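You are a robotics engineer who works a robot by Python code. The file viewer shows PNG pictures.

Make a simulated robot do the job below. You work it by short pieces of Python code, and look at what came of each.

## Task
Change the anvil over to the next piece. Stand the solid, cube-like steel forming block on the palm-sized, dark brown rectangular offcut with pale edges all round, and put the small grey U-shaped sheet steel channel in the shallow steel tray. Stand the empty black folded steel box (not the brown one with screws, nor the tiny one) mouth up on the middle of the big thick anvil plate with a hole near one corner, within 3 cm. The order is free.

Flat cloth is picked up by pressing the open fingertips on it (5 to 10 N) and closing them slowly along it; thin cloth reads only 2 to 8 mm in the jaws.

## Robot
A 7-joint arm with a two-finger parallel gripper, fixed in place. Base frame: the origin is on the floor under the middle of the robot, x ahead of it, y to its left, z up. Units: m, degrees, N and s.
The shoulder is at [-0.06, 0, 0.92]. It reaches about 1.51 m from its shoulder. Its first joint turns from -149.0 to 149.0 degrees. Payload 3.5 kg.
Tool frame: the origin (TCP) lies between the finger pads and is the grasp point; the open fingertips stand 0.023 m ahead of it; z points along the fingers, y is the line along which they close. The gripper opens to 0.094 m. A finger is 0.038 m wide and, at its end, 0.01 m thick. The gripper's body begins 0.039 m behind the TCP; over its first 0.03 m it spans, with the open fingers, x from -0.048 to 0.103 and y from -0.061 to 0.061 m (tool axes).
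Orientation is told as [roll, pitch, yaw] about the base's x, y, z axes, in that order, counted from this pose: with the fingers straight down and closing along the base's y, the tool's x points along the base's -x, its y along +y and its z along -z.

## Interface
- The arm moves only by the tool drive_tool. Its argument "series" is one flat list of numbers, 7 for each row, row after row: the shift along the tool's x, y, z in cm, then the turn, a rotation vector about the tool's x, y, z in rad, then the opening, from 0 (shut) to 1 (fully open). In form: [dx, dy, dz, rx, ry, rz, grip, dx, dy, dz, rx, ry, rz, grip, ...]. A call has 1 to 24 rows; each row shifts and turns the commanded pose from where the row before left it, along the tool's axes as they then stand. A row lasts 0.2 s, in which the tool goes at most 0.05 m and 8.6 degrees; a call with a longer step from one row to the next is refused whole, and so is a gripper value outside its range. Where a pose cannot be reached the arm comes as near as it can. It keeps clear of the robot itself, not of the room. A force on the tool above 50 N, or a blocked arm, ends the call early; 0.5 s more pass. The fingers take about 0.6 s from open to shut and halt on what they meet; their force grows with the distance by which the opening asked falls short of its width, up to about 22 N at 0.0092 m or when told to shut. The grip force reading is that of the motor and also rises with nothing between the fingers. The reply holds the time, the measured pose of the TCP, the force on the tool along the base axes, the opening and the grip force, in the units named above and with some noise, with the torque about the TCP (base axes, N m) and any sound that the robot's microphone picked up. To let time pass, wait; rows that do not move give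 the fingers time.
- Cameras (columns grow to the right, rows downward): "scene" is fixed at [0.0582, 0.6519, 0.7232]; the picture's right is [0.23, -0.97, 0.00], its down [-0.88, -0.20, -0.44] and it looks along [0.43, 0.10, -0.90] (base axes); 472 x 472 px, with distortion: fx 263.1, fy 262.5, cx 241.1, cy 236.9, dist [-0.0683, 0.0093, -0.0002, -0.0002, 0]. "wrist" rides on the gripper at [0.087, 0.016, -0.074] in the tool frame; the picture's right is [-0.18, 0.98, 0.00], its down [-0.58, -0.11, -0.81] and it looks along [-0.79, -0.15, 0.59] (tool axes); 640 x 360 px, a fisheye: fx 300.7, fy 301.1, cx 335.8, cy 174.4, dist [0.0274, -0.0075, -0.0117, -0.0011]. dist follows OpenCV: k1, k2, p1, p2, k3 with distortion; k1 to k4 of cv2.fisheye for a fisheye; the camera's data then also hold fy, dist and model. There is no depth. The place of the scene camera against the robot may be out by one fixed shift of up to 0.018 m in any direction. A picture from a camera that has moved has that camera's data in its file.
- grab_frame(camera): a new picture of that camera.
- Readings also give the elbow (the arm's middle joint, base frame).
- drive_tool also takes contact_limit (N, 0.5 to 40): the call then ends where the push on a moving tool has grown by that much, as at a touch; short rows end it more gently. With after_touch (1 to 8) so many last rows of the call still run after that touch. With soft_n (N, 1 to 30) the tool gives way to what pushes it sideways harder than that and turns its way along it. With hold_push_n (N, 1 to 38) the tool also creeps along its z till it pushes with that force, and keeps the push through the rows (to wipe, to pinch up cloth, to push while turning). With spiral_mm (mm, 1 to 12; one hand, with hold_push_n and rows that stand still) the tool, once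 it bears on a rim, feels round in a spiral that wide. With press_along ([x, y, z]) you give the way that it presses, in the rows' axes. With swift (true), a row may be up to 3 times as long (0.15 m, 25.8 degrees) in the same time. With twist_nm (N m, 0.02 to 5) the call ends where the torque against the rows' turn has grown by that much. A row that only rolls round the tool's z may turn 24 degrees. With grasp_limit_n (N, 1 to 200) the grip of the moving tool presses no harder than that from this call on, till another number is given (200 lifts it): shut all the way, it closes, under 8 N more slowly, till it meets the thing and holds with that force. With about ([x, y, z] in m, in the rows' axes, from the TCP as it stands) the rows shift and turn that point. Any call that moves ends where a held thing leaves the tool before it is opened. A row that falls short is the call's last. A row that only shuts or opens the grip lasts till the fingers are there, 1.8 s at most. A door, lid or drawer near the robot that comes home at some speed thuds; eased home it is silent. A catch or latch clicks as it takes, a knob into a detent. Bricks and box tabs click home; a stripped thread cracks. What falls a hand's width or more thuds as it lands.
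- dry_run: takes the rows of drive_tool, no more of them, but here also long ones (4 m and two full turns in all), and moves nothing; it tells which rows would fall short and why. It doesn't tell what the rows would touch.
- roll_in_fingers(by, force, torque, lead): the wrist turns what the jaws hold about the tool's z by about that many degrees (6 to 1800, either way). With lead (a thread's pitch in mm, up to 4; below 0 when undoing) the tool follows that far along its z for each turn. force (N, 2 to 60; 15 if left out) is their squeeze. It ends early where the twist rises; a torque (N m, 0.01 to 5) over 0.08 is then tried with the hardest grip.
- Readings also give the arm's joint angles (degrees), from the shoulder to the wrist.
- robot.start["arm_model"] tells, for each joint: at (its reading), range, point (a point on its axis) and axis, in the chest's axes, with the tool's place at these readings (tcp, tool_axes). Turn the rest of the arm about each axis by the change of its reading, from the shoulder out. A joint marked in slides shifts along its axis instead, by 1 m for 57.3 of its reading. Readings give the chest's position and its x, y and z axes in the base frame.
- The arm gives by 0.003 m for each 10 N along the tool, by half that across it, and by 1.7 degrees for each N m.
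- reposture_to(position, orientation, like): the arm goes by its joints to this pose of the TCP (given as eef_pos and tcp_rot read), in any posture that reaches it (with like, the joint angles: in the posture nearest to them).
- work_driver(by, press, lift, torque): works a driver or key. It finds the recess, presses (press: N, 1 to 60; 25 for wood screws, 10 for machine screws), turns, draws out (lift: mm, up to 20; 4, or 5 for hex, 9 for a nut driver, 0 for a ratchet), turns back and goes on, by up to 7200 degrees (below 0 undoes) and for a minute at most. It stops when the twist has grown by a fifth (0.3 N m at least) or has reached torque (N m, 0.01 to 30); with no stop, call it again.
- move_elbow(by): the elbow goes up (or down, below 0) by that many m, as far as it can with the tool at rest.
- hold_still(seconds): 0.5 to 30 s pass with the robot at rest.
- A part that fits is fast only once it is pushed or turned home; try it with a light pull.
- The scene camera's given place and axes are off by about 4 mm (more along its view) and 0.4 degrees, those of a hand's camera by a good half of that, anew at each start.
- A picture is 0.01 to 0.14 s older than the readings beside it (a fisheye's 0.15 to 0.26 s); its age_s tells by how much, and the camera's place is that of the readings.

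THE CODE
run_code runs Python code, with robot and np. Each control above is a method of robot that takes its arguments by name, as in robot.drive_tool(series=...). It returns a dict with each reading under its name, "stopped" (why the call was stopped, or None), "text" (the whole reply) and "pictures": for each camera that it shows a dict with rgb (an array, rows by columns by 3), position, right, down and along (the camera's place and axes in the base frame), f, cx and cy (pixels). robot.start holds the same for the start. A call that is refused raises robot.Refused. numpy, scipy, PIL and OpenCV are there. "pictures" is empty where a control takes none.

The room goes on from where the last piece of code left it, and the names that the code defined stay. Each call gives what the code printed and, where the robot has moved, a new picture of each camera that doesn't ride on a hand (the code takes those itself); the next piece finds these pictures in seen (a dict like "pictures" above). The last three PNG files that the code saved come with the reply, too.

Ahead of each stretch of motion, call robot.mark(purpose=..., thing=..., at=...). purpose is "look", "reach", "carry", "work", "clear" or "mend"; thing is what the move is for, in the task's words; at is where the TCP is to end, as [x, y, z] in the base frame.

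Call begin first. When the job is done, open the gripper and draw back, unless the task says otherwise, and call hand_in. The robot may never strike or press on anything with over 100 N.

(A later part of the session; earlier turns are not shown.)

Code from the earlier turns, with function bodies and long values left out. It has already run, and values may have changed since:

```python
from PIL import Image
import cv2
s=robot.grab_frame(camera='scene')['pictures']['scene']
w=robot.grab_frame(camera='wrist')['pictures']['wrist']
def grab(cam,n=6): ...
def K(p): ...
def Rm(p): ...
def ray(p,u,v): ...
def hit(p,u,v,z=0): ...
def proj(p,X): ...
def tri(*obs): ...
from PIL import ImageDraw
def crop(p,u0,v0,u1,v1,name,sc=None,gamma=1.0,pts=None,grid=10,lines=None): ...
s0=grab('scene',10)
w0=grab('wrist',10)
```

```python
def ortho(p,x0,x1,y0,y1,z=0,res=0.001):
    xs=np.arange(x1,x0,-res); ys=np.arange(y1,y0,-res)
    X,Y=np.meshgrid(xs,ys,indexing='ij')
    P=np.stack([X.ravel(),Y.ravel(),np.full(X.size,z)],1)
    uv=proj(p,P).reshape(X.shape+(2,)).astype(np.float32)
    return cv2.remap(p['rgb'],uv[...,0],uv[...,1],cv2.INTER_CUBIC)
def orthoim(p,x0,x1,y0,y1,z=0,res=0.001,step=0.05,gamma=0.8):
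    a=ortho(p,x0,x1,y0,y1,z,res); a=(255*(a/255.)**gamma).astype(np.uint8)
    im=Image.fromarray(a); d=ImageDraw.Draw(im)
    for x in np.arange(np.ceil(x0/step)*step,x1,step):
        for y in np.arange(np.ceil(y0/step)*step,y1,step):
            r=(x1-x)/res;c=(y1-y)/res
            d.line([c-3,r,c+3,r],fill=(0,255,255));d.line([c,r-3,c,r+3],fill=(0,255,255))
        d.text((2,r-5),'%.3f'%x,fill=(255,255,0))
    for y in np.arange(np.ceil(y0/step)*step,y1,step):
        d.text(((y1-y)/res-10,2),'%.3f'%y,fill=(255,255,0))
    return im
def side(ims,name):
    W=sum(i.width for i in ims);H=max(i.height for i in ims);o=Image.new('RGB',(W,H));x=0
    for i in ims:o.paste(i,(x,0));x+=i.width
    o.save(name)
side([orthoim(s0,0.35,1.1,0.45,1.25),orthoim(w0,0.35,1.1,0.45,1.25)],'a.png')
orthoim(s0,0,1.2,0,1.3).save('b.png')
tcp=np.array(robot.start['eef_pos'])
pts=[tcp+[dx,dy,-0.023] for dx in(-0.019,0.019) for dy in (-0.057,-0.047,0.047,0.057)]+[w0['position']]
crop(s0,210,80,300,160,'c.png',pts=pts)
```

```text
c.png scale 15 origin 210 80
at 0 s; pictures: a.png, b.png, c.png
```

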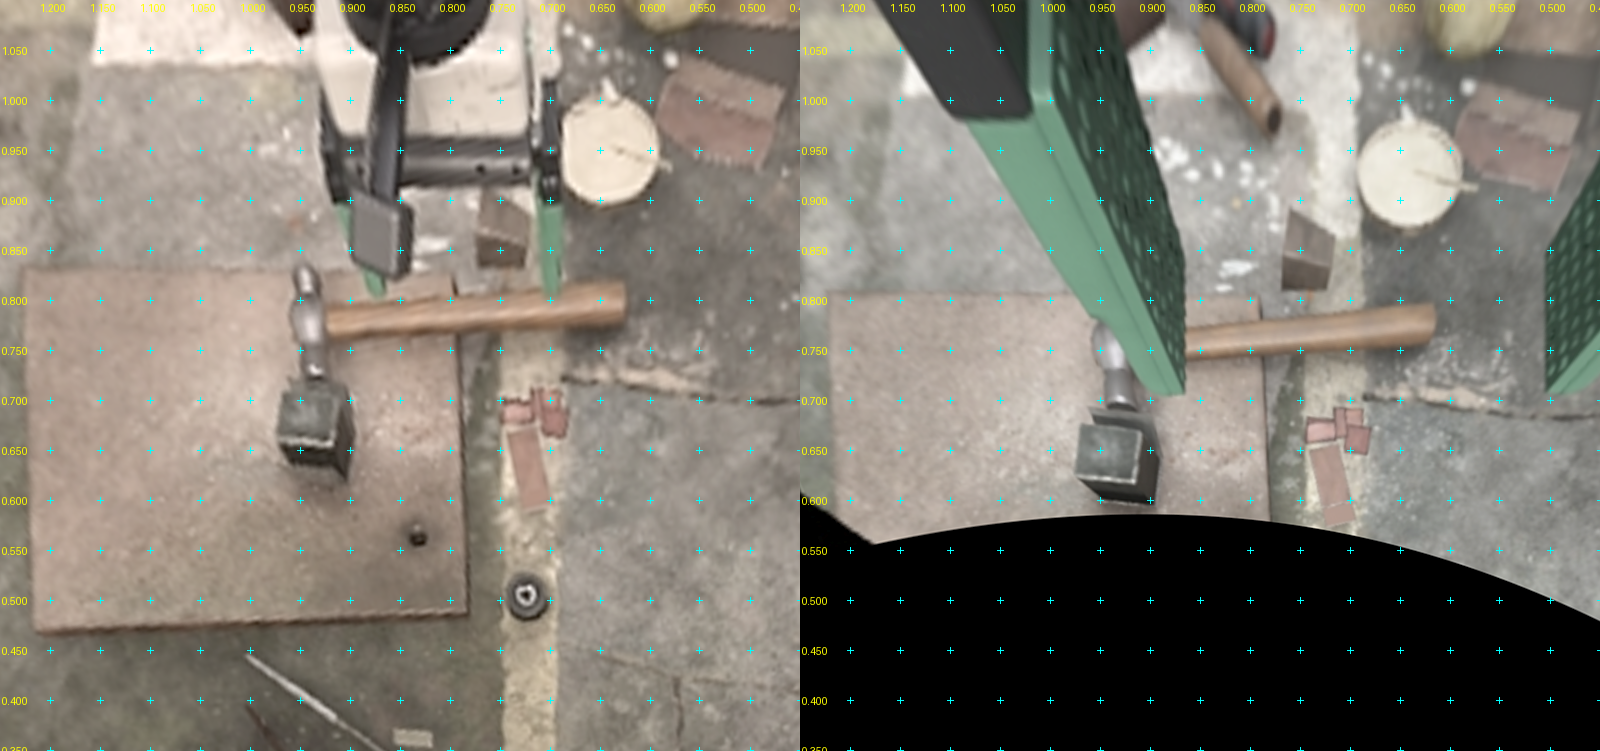

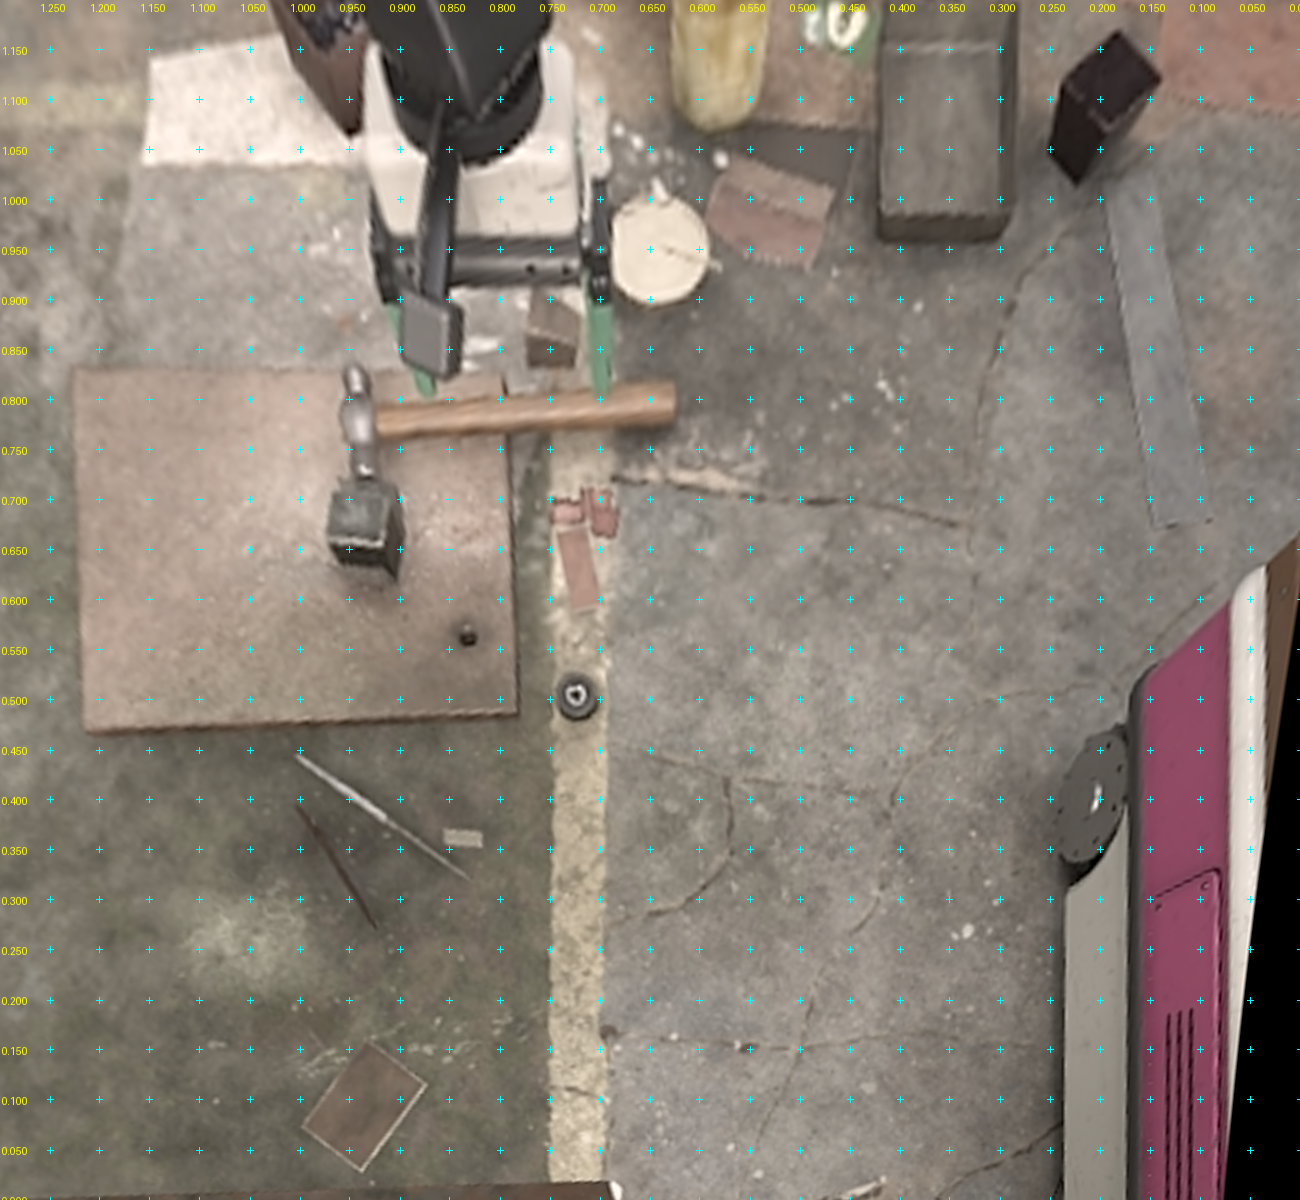

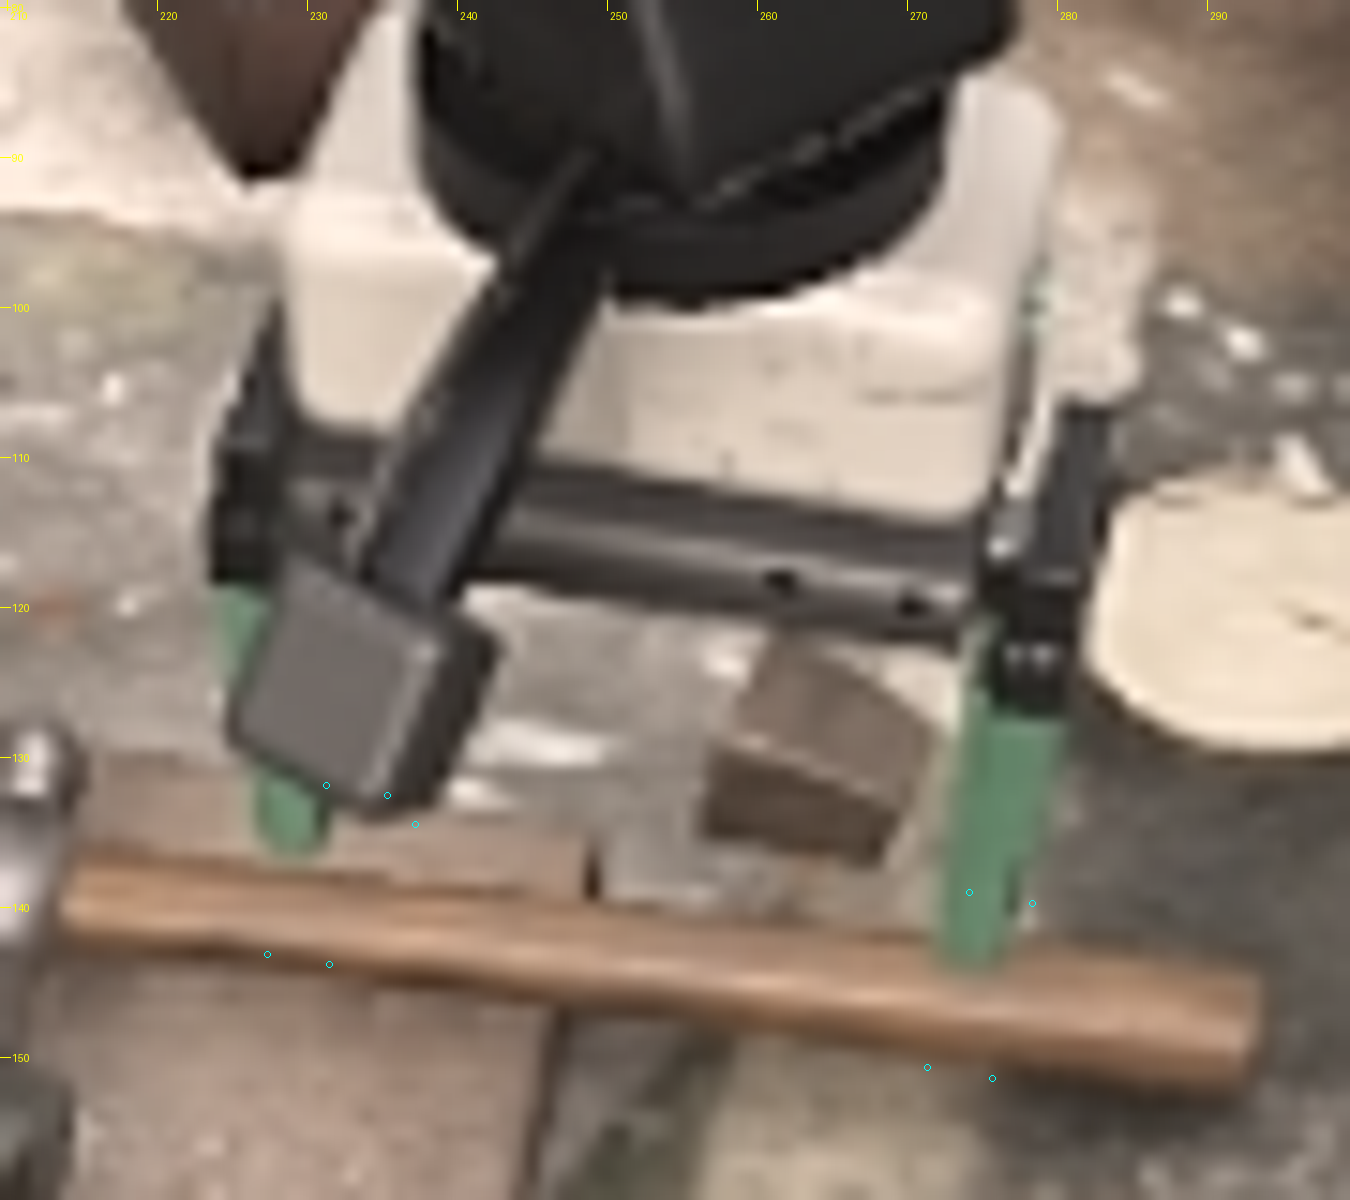

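```python
from scipy.spatial.transform import Rotation as Rot, Slerp
from scipy.interpolate import CubicSpline, PchipInterpolator
R0=np.diag([-1.,1,-1])
def Rof(rpy): return Rot.from_euler('xyz',rpy,degrees=True).as_matrix()@R0
def rpyof(R): return Rot.from_matrix(R@R0.T).as_euler('xyz',degrees=True)
cmd={'p':np.array(robot.start['eef_pos'],float),'R':Rof(robot.start['tcp_rot'])}
def rows_from(poses,p=None,R=None):
    p=cmd['p'].copy() if p is None else p; R=cmd['R'].copy() if R is None else R; out=[]
    for q,Q,g in poses:
        out+=list(R.T@(np.array(q)-p)*100)+list(Rot.from_matrix(R.T@Q).as_rotvec())+[float(g)]
        p,R=np.array(q,float),Q
    return [float(x) for x in out]
def path(wps,g0,g1=None,vmax=0.042,wmax=7.5,blend=0.04,nmin=2,ease=(True,True)):
    """wps: [(pos, rpy)], rounded corners, eased ends"""
    if g1 is None:g1=g0
    P=[cmd['p']]+[np.array(w[0],float) for w in wps]; Rs=[cmd['R']]+[Rof(w[1]) for w in wps]
    T=[0]
    for i in range(len(wps)):
        T.append(T[-1]+max(np.linalg.norm(P[i+1]-P[i])/vmax,np.degrees(Rot.from_matrix(Rs[i].T@Rs[i+1]).magnitude())/wmax,1e-3))
    T=np.array(T);P=np.array(P);sl=Slerp(T,Rot.from_matrix(Rs))
    lin=lambda t:np.array([np.interp(t,T,P[:,k]) for k in range(3)])
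    def pos(t):
        for i in range(1,len(T)-1):
            b=min(blend/vmax,(T[i]-T[i-1])/2,(T[i+1]-T[i])/2)
            if abs(t-T[i])<b:
                u=(t-T[i]+b)/(2*b); return (1-u)**2*lin(T[i]-b)+2*u*(1-u)*P[i]+u*u*lin(T[i]+b)
        return lin(t)
    n=nmin
    while True:
        wt=np.ones(n)
        for k,f in enumerate((0.35,0.7)):
            if k<n:
                if ease[0]: wt[k]=min(wt[k],f)
                if ease[1]: wt[n-1-k]=min(wt[n-1-k],f)
        if wt.sum()>=T[-1]:break
        n+=1
    ts=np.minimum(np.cumsum(wt)/wt.sum()*T[-1],T[-1])
    return [(pos(t),sl(t).as_matrix(),g0+(g1-g0)*min(1,1.5*t/T[-1])) for t in ts]
def show(r):
    print({k:r.get(k) for k in('stopped','time_s','eef_pos','tcp_rot','wrist_force','torque','grip_width','gripper_force','joint angles')})
    ex=[l for l in r['text'].split('\n') if not l.startswith(('time_s','eef_pos','tcp_rot','wrist_force','torque','grip','joint angles','elbow','chest'))]
    if ex:print(ex)
def run(poses,**kw):
    global last
    for i in range(0,len(poses),24):
        ch=poses[i:i+24]
        r=robot.drive_tool(series=rows_from(ch),**kw); last=r; show(r)
        if r['stopped']:
            cmd['p']=np.array(r['eef_pos'],float);cmd['R']=Rof(r['tcp_rot']);return r
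        cmd['p']=np.array(ch[-1][0],float);cmd['R']=ch[-1][1]
    return r
for z in (0.01,0.015,0.02):
    print(z,[hit(w0,*a,z) for a in [(473,6),(508,10),(467,36)]])
for z in (0.05,0.06,0.07):
    print(z,[hit(w0,*a,z) for a in [(485,20),(522,24.5),(512.5,54.5),(477,51)]])
# reach checks
for tgt,rpy in [((0.61,0.905,0.04),(0,0,0)),((0.09,0.93,0.03),(0,0,0)),((0.09,0.93,0.03),(0,0,37)),((1.03,0.36,0.03),(0,0,0)),((1.03,0.22,0.04),(0,0,-45)),((1.03,0.22,0.04),(0,0,40)),((0.63,1.0,0.05),(0,0,0))]:
    print(tgt,rpy,robot.dry_run(series=rows_from([(tgt,Rof(rpy),1)]))['text'])
```

```text
0.01 [array([0.5913, 0.892 , 0.01  ]), array([0.5969, 0.9437, 0.01  ]), array([0.6362, 0.8867, 0.01  ])]
0.015 [array([0.589, 0.89 , 0.015]), array([0.5946, 0.941 , 0.015 ]), array([0.6334, 0.8847, 0.015 ])]
0.02 [array([0.5868, 0.8879, 0.02  ]), array([0.5923, 0.9382, 0.02  ]), array([0.6305, 0.8828, 0.02  ])]
0.05 [array([0.5921, 0.8925, 0.05  ]), array([0.598 , 0.9446, 0.05  ]), array([0.643, 0.939, 0.05 ]), array([0.6359, 0.8865, 0.05  ])]
0.06 [array([0.5871, 0.8879, 0.06  ]), array([0.5928, 0.9384, 0.06  ]), array([0.6364, 0.9329, 0.06  ]), array([0.6295, 0.8821, 0.06  ])]
0.07 [array([0.5821, 0.8833, 0.07  ]), array([0.5876, 0.9321, 0.07  ]), array([0.6298, 0.9269, 0.07  ]), array([0.6231, 0.8777, 0.07  ])]
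(0.61, 0.905, 0.04) (0, 0, 0) every row is in reach
(0.09, 0.93, 0.03) (0, 0, 0) would fall short: row 1 (row 1: the arm would meet the robot's body; short by 0.142 m and 0.0 degrees; no clear posture reaches the last pose from here)
(0.09, 0.93, 0.03) (0, 0, 37) would fall short: row 1 (row 1: the arm would meet the robot's body; short by 0.142 m and 10.0 degrees; no clear posture reaches the last pose from here)
(1.03, 0.36, 0.03) (0, 0, 0) every row is in reach
(1.03, 0.22, 0.04) (0, 0, -45) every row is in reach
(1.03, 0.22, 0.04) (0, 0, 40) every row is in reach
(0.63, 1.0, 0.05) (0, 0, 0) would fall short: row 1 (row 1: joint 3, 4 at its end (1 is at the shoulder); short by 0.049 m and 0.0 degrees; no clear posture reaches the last pose from here)
at 0 s; pictures: scene
```

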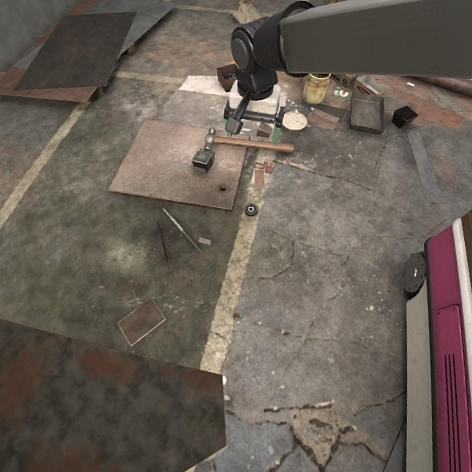

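```python
def dry(*wps):
    return robot.dry_run(series=rows_from([(t,Rof(r),1) for t,r in wps]))['text']
for z in (0.3,0.2,0.15,0.1,0.06,0.03):
    print(z,dry(((0.09,0.93,0.35),(0,0,0)),((0.09,0.93,z),(0,0,0))))
for x in (0.4,0.3,0.25,0.2,0.15,0.12):
    print(x,dry(((x,0.93,0.35),(0,0,0)),((x,0.93,0.03),(0,0,0))))
crop(s0,0,280,260,472,'a.png',gamma=0.7,grid=20)
crop(s0,360,190,472,472,'b.png',gamma=0.7,grid=20)
```

```text
0.3 every row is in reach
0.2 every row is in reach
0.15 every row is in reach
0.1 every row is in reach
0.06 would fall short: row 2 (row 2: the arm would meet the robot's body; short by 0.018 m and 0.0 degrees; no clear posture reaches the last pose from here; it does with the tool turned by [-15.0, 0.0, 0.0] degrees about the base axes)
0.03 would fall short: row 2 (row 2: the arm would meet the robot's body; short by 0.048 m and 0.0 degrees; no clear posture reaches the last pose from here)
0.4 every row is in reach
0.3 would fall short: row 2 (row 2: the arm would meet the robot's body; short by 0.01 m and 0.0 degrees; no clear posture reaches the last pose from here)
0.25 would fall short: row 2 (row 2: the arm would meet the robot's body; short by 0.022 m and 0.0 degrees; no clear posture reaches the last pose from here)
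0.2 would fall short: row 2 (row 2: the arm would meet the robot's body; short by 0.033 m and 0.0 degrees; no clear posture reaches the last pose from here)
0.15 would fall short: row 2 (row 2: the arm would meet the robot's body; short by 0.039 m and 0.0 degrees; no clear posture reaches the last pose from here)
0.12 would fall short: row 2 (row 2: the arm would meet the robot's body; short by 0.043 m and 0.0 degrees; no clear posture reaches the last pose from here)
a.png scale 5 origin 0 280
b.png scale 4 origin 360 190
at 0 s; pictures: scene, a.png, b.png
```

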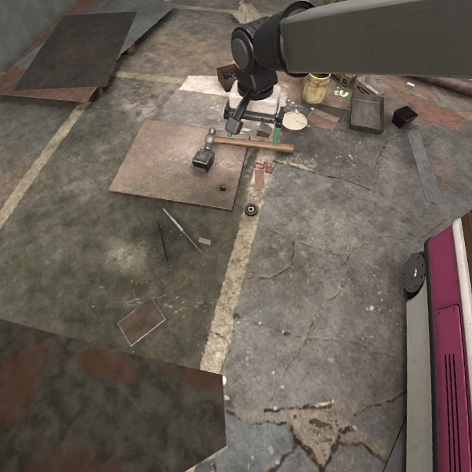

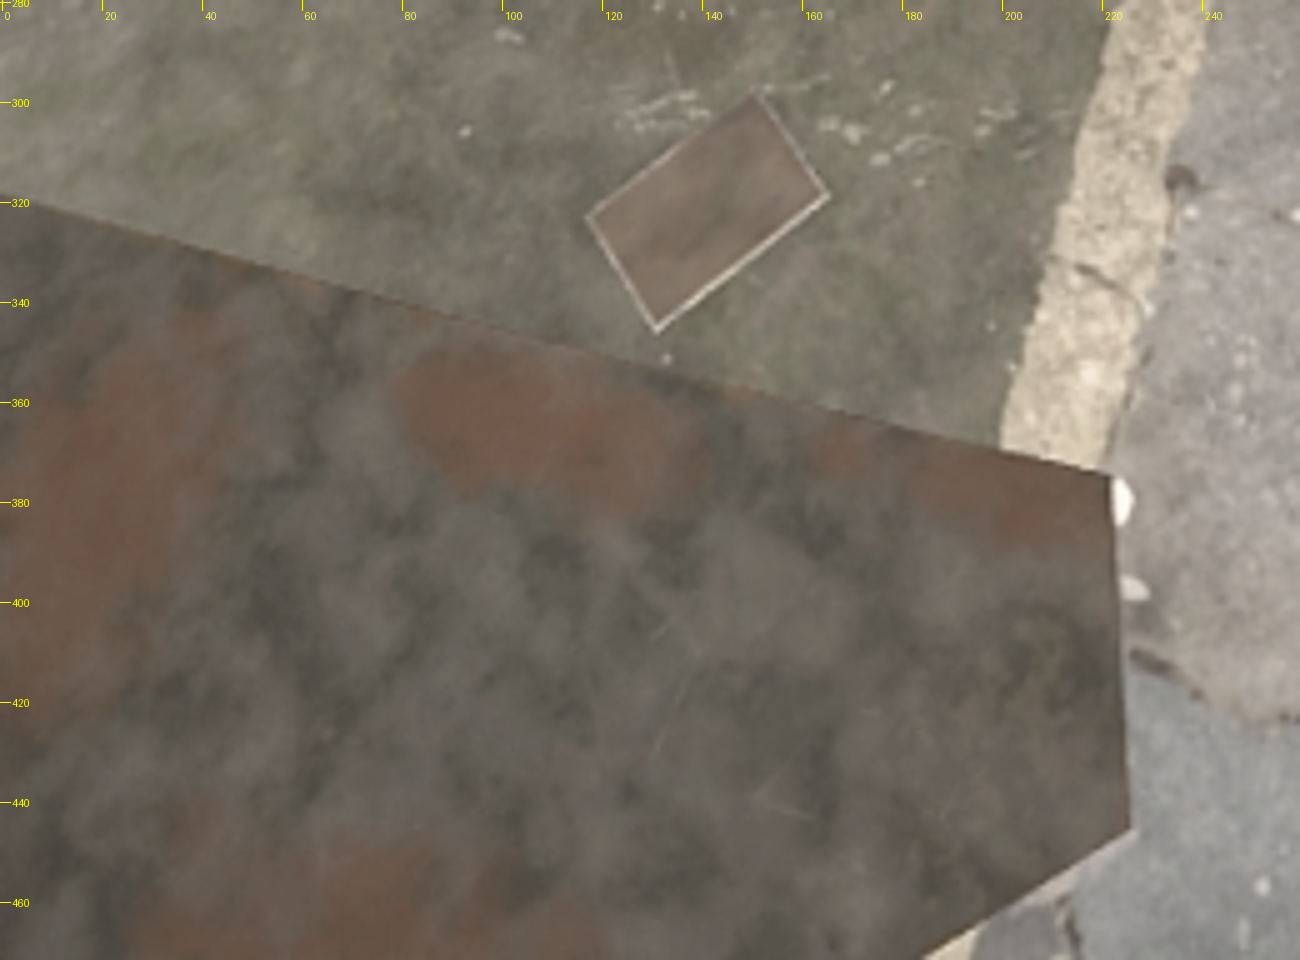

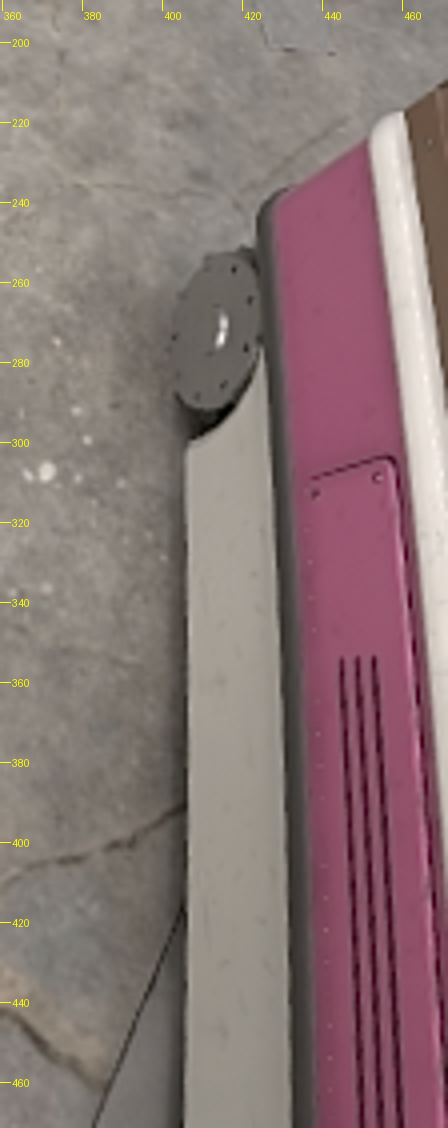

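```python
for th in (15,20,25,30):
  for yaw in (-70,-85):
    print(th,yaw,dry(((0.3,0.95,0.25),(0,-th,-50)),((0.085,0.93,0.2),(0,-th,yaw)),((0.085,0.93,0.02),(0,-th,yaw))))
robot.mark(purpose='reach',thing='steel forming block',at=[0.607,0.912,0.055])
r=run(path([((0.555,0.912,0.128),(0,-14,-7))],1.0))
w1=grab('wrist',8); s1=grab('scene',8)
Image.fromarray(w1['rgb']).resize((1280,720),Image.LANCZOS).save('w.png')
```

```text
15 -70 would fall short: row 3 (row 3: the arm would meet the robot's body; short by 0.037 m and 0.0 degrees; no clear posture reaches the last pose from here)
15 -85 would fall short: row 3 (row 3: the arm would meet the robot's body; short by 0.033 m and 0.0 degrees; no clear posture reaches the last pose from here)
20 -70 would fall short: row 3 (row 3: the arm would meet the robot's body; short by 0.031 m and 0.0 degrees; no clear posture reaches the last pose from here)
20 -85 would fall short: row 3 (row 3: the arm would meet the robot's body; short by 0.027 m and 0.0 degrees; no clear posture reaches the last pose from here)
25 -70 would fall short: row 3 (row 3: the arm would meet the robot's body; short by 0.029 m and 0.0 degrees; no clear posture reaches the last pose from here)
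25 -85 would fall short: row 3 (row 3: the arm would meet the robot's body; short by 0.023 m and 0.0 degrees; no clear posture reaches the last pose from here)
30 -70 would fall short: row 3 (row 3: the arm would meet the robot's body; short by 0.027 m and 0.0 degrees; no clear posture reaches the last pose from here)
30 -85 would fall short: row 3 (row 3: the arm would meet the robot's body; short by 0.022 m and 0.0 degrees; no clear posture reaches the last pose from here)
{'stopped': None, 'time_s': 2.8, 'eef_pos': [0.5553, 0.9117, 0.1298], 'tcp_rot': [0.0, -14.0, -6.9], 'wrist_force': [-0.8, -0.6, 0.8], 'torque': [-0.02, -0.02, 0.02], 'grip_width': 0.0939, 'gripper_force': 0.1, 'joint angles': [-57.9, 60.2, 18.9, 21.5, -15.5, -54.9, 73.2]}
["joints allow a turn about the tool's z of: [100.0, -240.0]"]
at 3 s; pictures: scene, w.png
```

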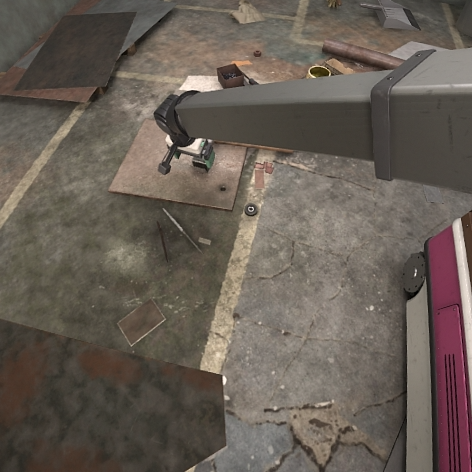

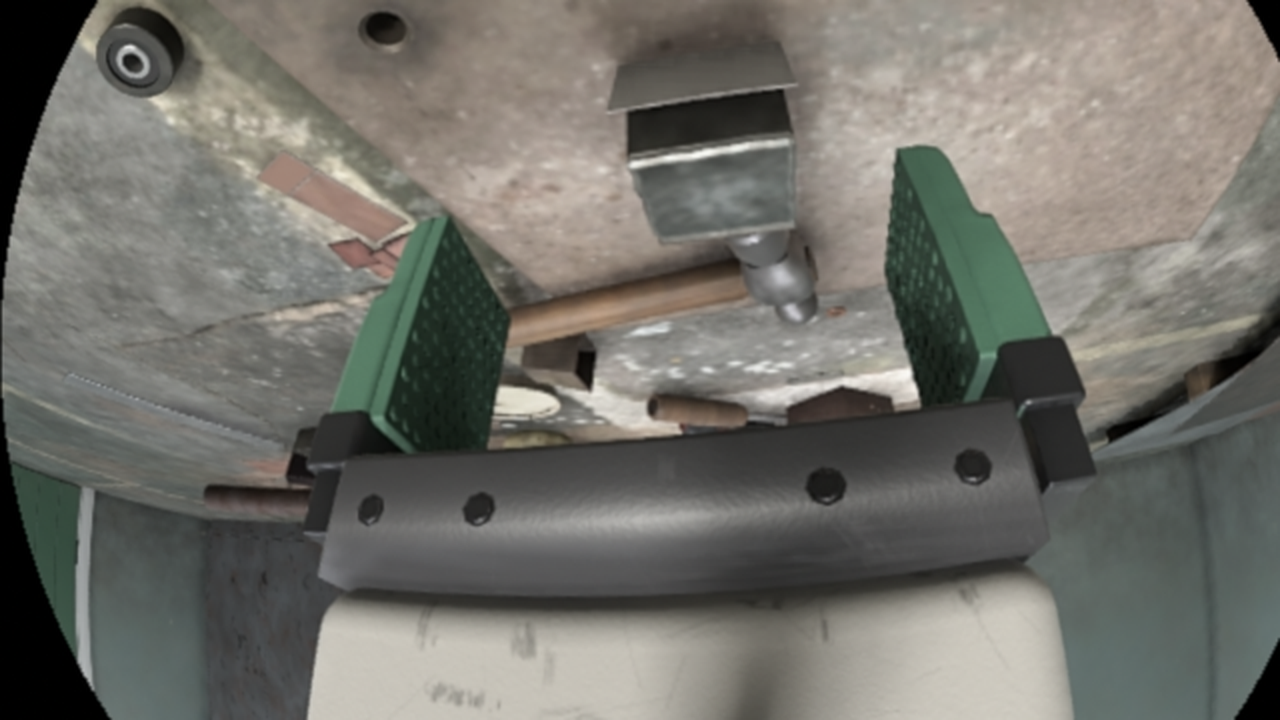

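```python
crop(w1,290,5,420,135,'a.png',gamma=0.7)
crop(w0,460,0,530,70,'b.png',gamma=1.0)
crop(w1,30,0,310,210,'c.png',gamma=0.9,grid=20)
print({k:v for k,v in w1.items() if k!='rgb'})
```

```text
a.png scale 9 origin 290 5
b.png scale 17 origin 460 0
c.png scale 5 origin 30 0
{'position': array([0.4551, 0.9399, 0.1819]), 'right': array([0.2939, 0.9548, 0.0453]), 'down': array([ 0.3515, -0.1521,  0.9237]), 'along': array([ 0.8888, -0.2556, -0.3803]), 'f': 300.7, 'cx': 335.8, 'cy': 174.4, 'fy': 301.1, 'dist': array([ 0.0274, -0.0075, -0.0117, -0.0011]), 'model': 'fisheye', 'age_s': 0.157}
at 3 s; pictures: a.png, b.png, c.png
```

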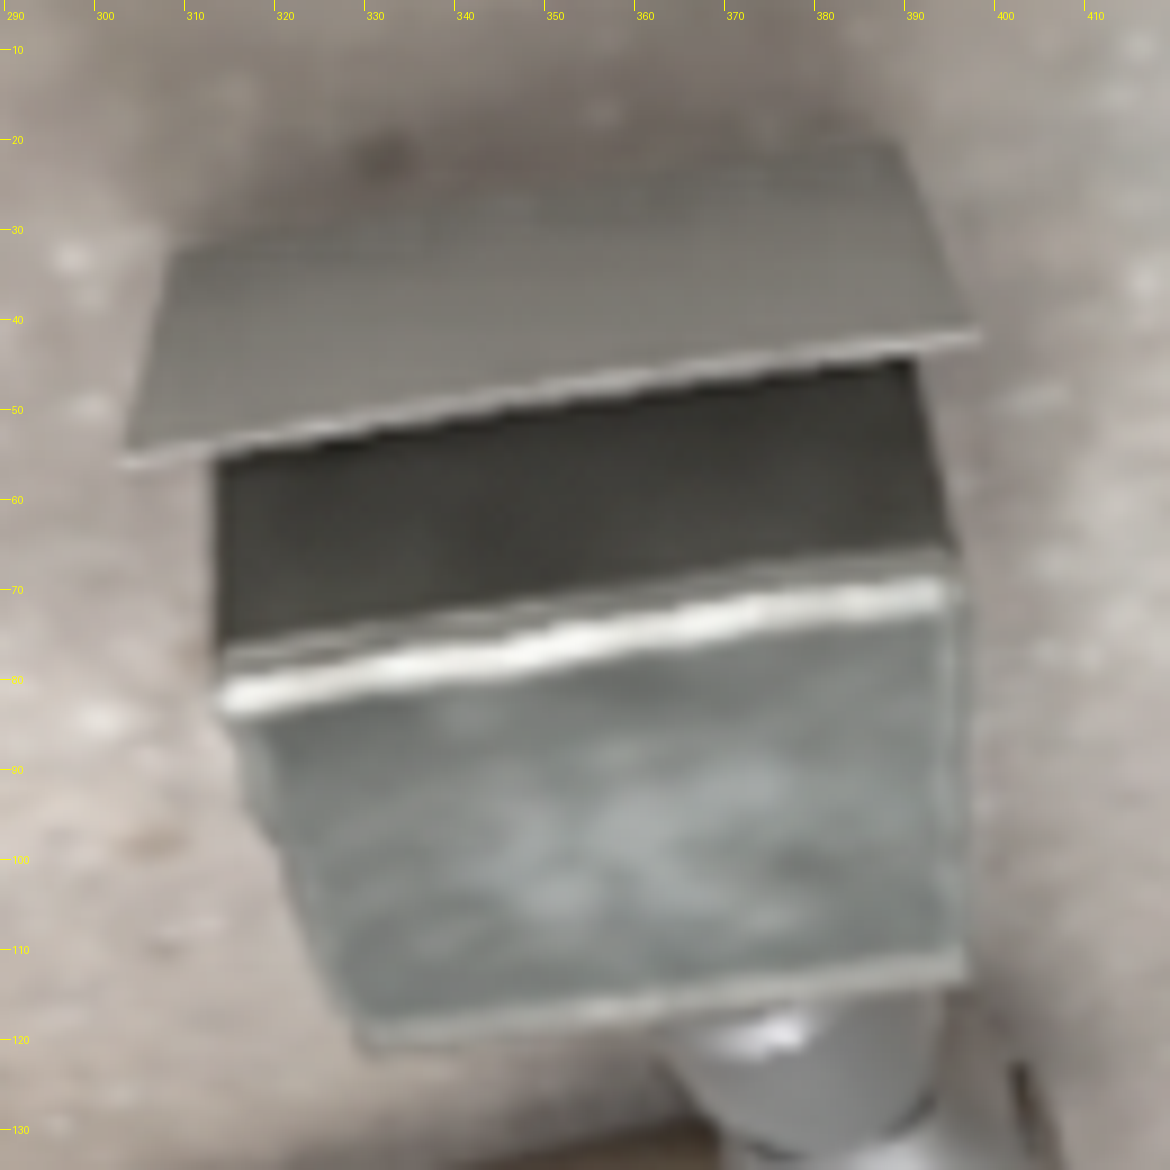

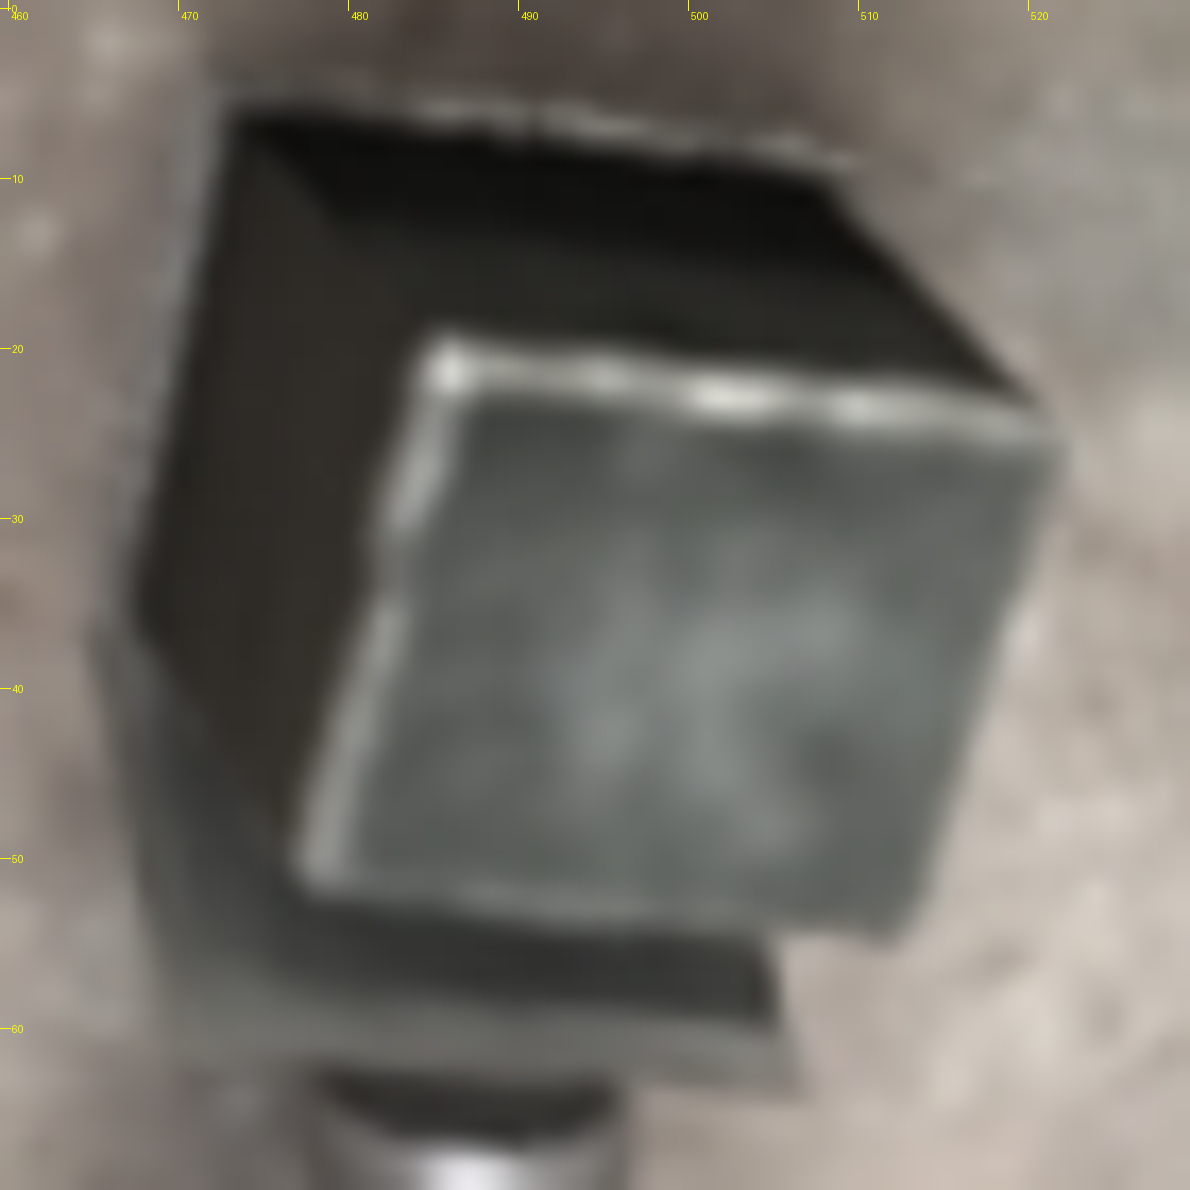

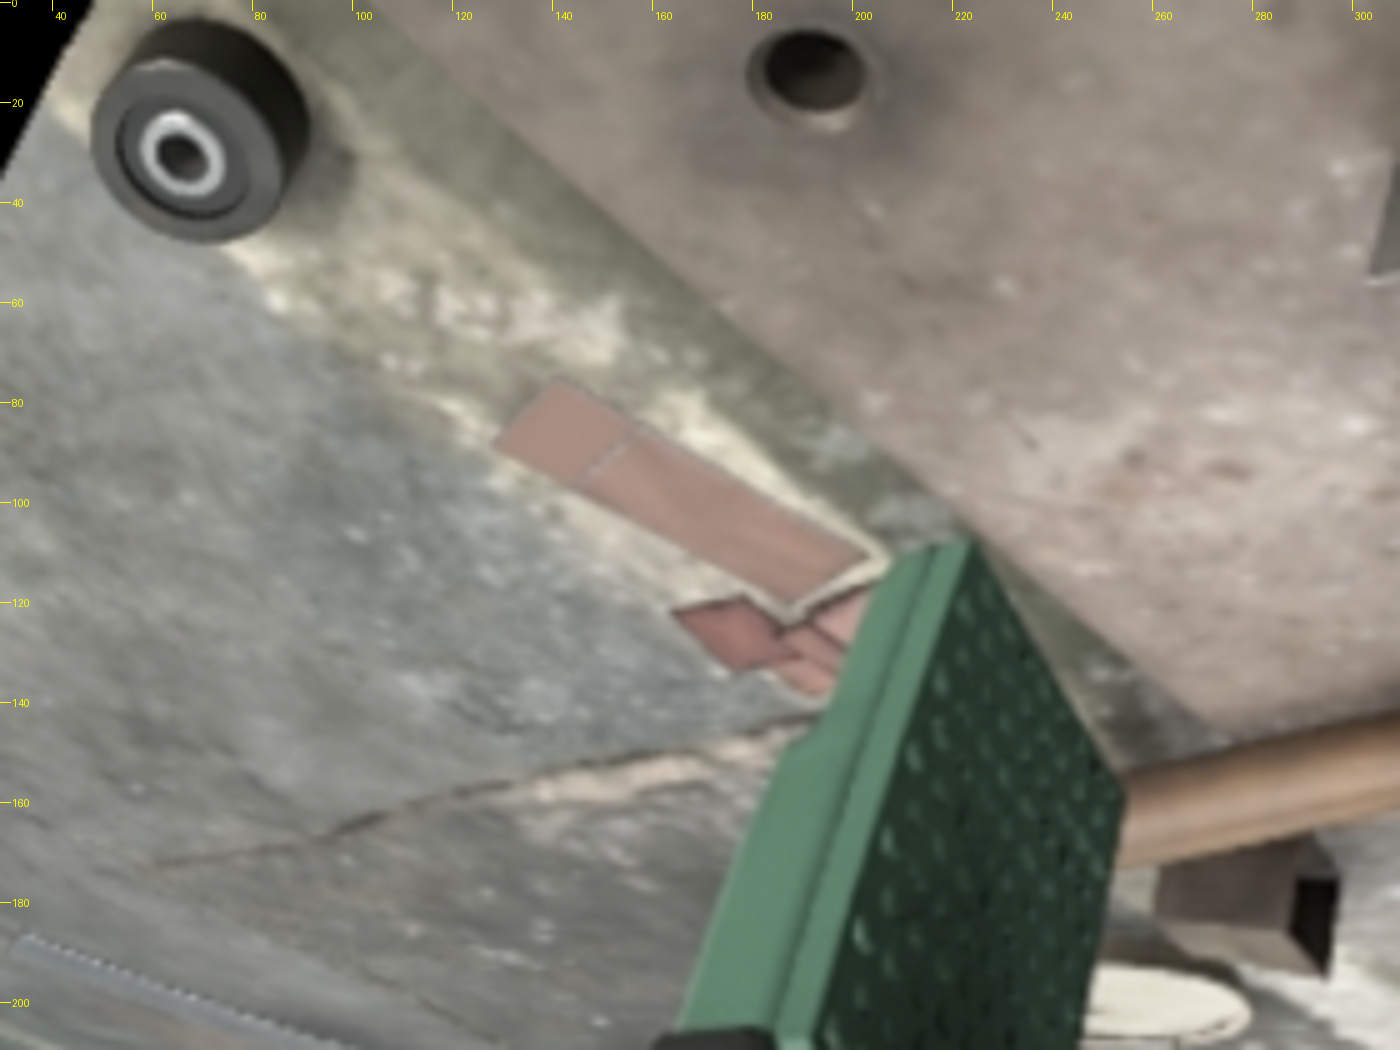

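```python
L={'top nr':((485,20.5),(314,81)),'top nl':((522,24.8),(396.5,69.5)),'top fl':((512.5,55),(397,113)),'top fr':((477,51.5),(329.5,121)),
'wall top nr':((471.5,4.8),(302.8,56)),'wall top nl':((509.8,9),(398.5,41.7)),'wall bot nr':((471,4.8),(308.7,32.5)),
'pink1':((318.5,11),(128.3,88)),'pink2':((340.5,2.5),(141,74.5)),'pink3':((361.7,50.5),(204,110.3)),'pink4':((343,57.7),(187,120.3)),'sq':((320.3,54.3),(163.5,121.7)),
'plate fl':((600.3,109.7),(596,118.5))}
for k,(a,b) in L.items(): print(k,tri((w0,*a),(w1,*b)))
for z in (0.03,0.035,0.04):
    print(z,'far wall top',hit(w0,469.3,61.8,z),hit(w0,507,64.2,z))
for z in (0.01,0.014,0.018):
    print(z,'bottom',hit(w1,308.7,32.5,z),hit(w1,389,20.3,z),hit(w0,464.7,37,z))
side([orthoim(w0,0.45,1.1,0.55,1.25),orthoim(w1,0.45,1.1,0.55,1.25)],'a.png')
```

```text
top nr (array([0.5895, 0.8893, 0.0592]), [array([0.7, 1. ]), array([-1.6, -1.6])])
top nl (array([0.5943, 0.9396, 0.0602]), [array([0.8, 0.9]), array([-1.7, -1.7])])
top fl (array([0.6372, 0.9335, 0.0627]), [array([1.2, 1.2]), array([-2.2, -2. ])])
top fr (array([0.6324, 0.8841, 0.0608]), [array([1.5, 1.8]), array([-2.8, -2.7])])
wall top nr (array([0.582 , 0.8819, 0.0378]), [array([2.3, 3.5]), array([-5.3, -5.4])])
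wall top nl (array([0.5919, 0.9411, 0.032 ]), [array([4.2, 4.7]), array([-9. , -8.2])])
wall bot nr (array([0.5874, 0.887 , 0.0157]), [array([0.1, 0.2]), array([-0.4, -0.4])])
pink1 (array([0.5805, 0.6958, 0.0019]), [array([0.1, 0.2]), array([-0.2, -0.2])])
pink2 (array([0.5736, 0.7249, 0.0024]), [array([ 0., -0.]), array([-0., -0.])])
pink3 (array([0.6509, 0.7415, 0.0006]), [array([0.5, 0.8]), array([-0.8, -0.8])])
pink4 (array([0.6554, 0.7141, 0.0036]), [array([0.1, 0.2]), array([-0.2, -0.2])])
sq (array([0.6454, 0.6842, 0.0021]), [array([0.3, 0.4]), array([-0.4, -0.4])])
plate fl (array([0.7872, 1.2004, 0.0189]), [array([0.5, 0.2]), array([-0.8, -0.4])])
0.03 far wall top [0.6657 0.8859 0.03  ] [0.6727 0.9454 0.03  ]
0.035 far wall top [0.6622 0.8838 0.035 ] [0.6691 0.9425 0.035 ]
0.04 far wall top [0.6588 0.8818 0.04  ] [0.6655 0.9395 0.04  ]
0.01 bottom [0.5924 0.8853 0.01  ] [0.5992 0.943  0.01  ] [0.6376 0.8834 0.01  ]
0.014 bottom [0.5892 0.8866 0.014 ] [0.5959 0.9429 0.014 ] [0.6353 0.8819 0.014 ]
0.018 bottom [0.586  0.8879 0.018 ] [0.5925 0.9429 0.018 ] [0.6331 0.8804 0.018 ]
at 3 s; pictures: a.png
```

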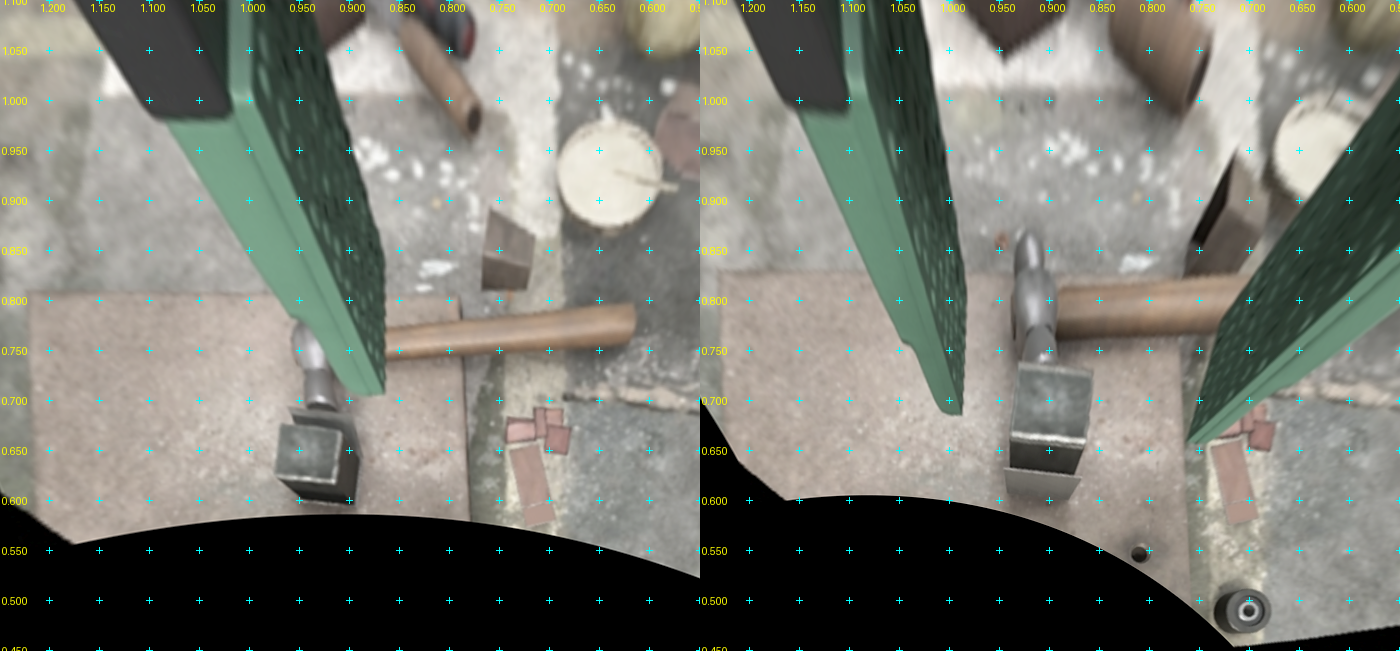

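```python
def hitplane(p,u,v,P0,n):
    d=ray(p,u,v);o=p['position'];return o+d*((np.array(P0)-o)@n)/(d@n)
A=hit(w1,308.7,32.5,0.016);B=hit(w1,389,20.3,0.016); ey=(B-A)/np.linalg.norm(B-A); ex=np.array([ey[1],-ey[0],0])
print(A,B,np.linalg.norm(B-A),np.degrees(np.arctan2(ex[1],ex[0])))
n=np.cross(A-w0['position'],B-w0['position'])
print('near wall top',hitplane(w1,302.8,56,A,n),hitplane(w1,398.5,41.7,A,n))
print('near wall top by end planes',hitplane(w1,302.8,56,A,ey),hitplane(w1,398.5,41.7,B,ey))
print('far wall',hitplane(w0,464.7,37,A,ey),hitplane(w0,469.3,61.8,A,ey),hitplane(w0,507,64.2,B,ey))
print('far wall tri',tri((w0,469.3,61.8),(w1,324,110)))
# floor matches scene<->wrist by ortho template matching
def matches(ps,pw,cands,z=0,half=0.04,srch=0.04):
    out=[]
    for x,y in cands:
        t=cv2.GaussianBlur(cv2.cvtColor(ortho(pw,x-half,x+half,y-half,y+half,z),cv2.COLOR_RGB2GRAY),(0,0),1.5)
        b=cv2.cvtColor(ortho(ps,x-half-srch,x+half+srch,y-half-srch,y+half+srch,z),cv2.COLOR_RGB2GRAY)
        m=cv2.matchTemplate(b,t,cv2.TM_CCOEFF_NORMED);_,mx,_,loc=cv2.minMaxLoc(m)
        dx=srch-loc[1]*0.001;dy=srch-loc[0]*0.001
        print((x,y),round(mx,2),round(dx,3),round(dy,3))
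        if mx>0.75: out.append((np.array([x,y,z]),proj(ps,[x+dx,y+dy,z])[0]))
    return out
M=matches(s0,w0,[(0.62,0.71),(0.67,0.71),(0.70,0.63),(0.70,0.55),(0.69,0.47),(0.68,0.38),(0.93,0.64),(0.97,0.56),(1.0,0.64),(0.6,0.6),(0.58,0.5),(0.55,0.4),(0.6,0.3),(0.66,0.12),(0.95,1.18),(0.75,1.3)])
M+=matches(s0,w1,[(0.56,0.68),(0.6,0.7),(0.5,0.6),(0.68,0.55)])
```

```text
[0.5876 0.8872 0.016 ] [0.5942 0.9429 0.016 ] 0.0560756447741574 -6.752311040533553
near wall top [0.5728 0.8896 0.0543] [0.5795 0.9449 0.054 ]
near wall top by end planes [0.5748 0.8887 0.0521] [0.5777 0.9449 0.0558]
far wall [0.6349 0.8816 0.0147] [0.6546 0.8793 0.046 ] [0.6602 0.9351 0.0475]
far wall tri (array([0.6534, 0.8781, 0.0419]), [array([-1.8, -2.5]), array([3.2, 3.5])])
(0.62, 0.71) 0.95 0.017 0.004
(0.67, 0.71) 0.93 0.018 0.003
(0.7, 0.63) 0.97 0.018 0.0
(0.7, 0.55) 0.98 0.018 -0.001
(0.69, 0.47) 0.67 0.016 -0.003
(0.68, 0.38) 0.96 0.016 -0.006
(0.93, 0.64) 0.89 0.023 0.002
(0.97, 0.56) 0.84 0.025 0.002
(1.0, 0.64) 0.94 0.026 0.0
(0.6, 0.6) 0.98 0.015 0.0
(0.58, 0.5) 0.98 0.014 -0.002
(0.55, 0.4) 0.98 0.012 -0.004
(0.6, 0.3) 0.97 0.013 -0.007
(0.66, 0.12) 0.77 0.014 -0.013
(0.95, 1.18) 0.99 0.028 0.012
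(0.75, 1.3) 0.7 0.04 0.032
(0.56, 0.68) 0.96 0.012 0.005
(0.6, 0.7) 0.98 0.013 0.005
(0.5, 0.6) 0.4 -0.013 0.04
(0.68, 0.55) 0.96 0.014 0.003
at 3 s; pictures: none, as the robot has not moved
```

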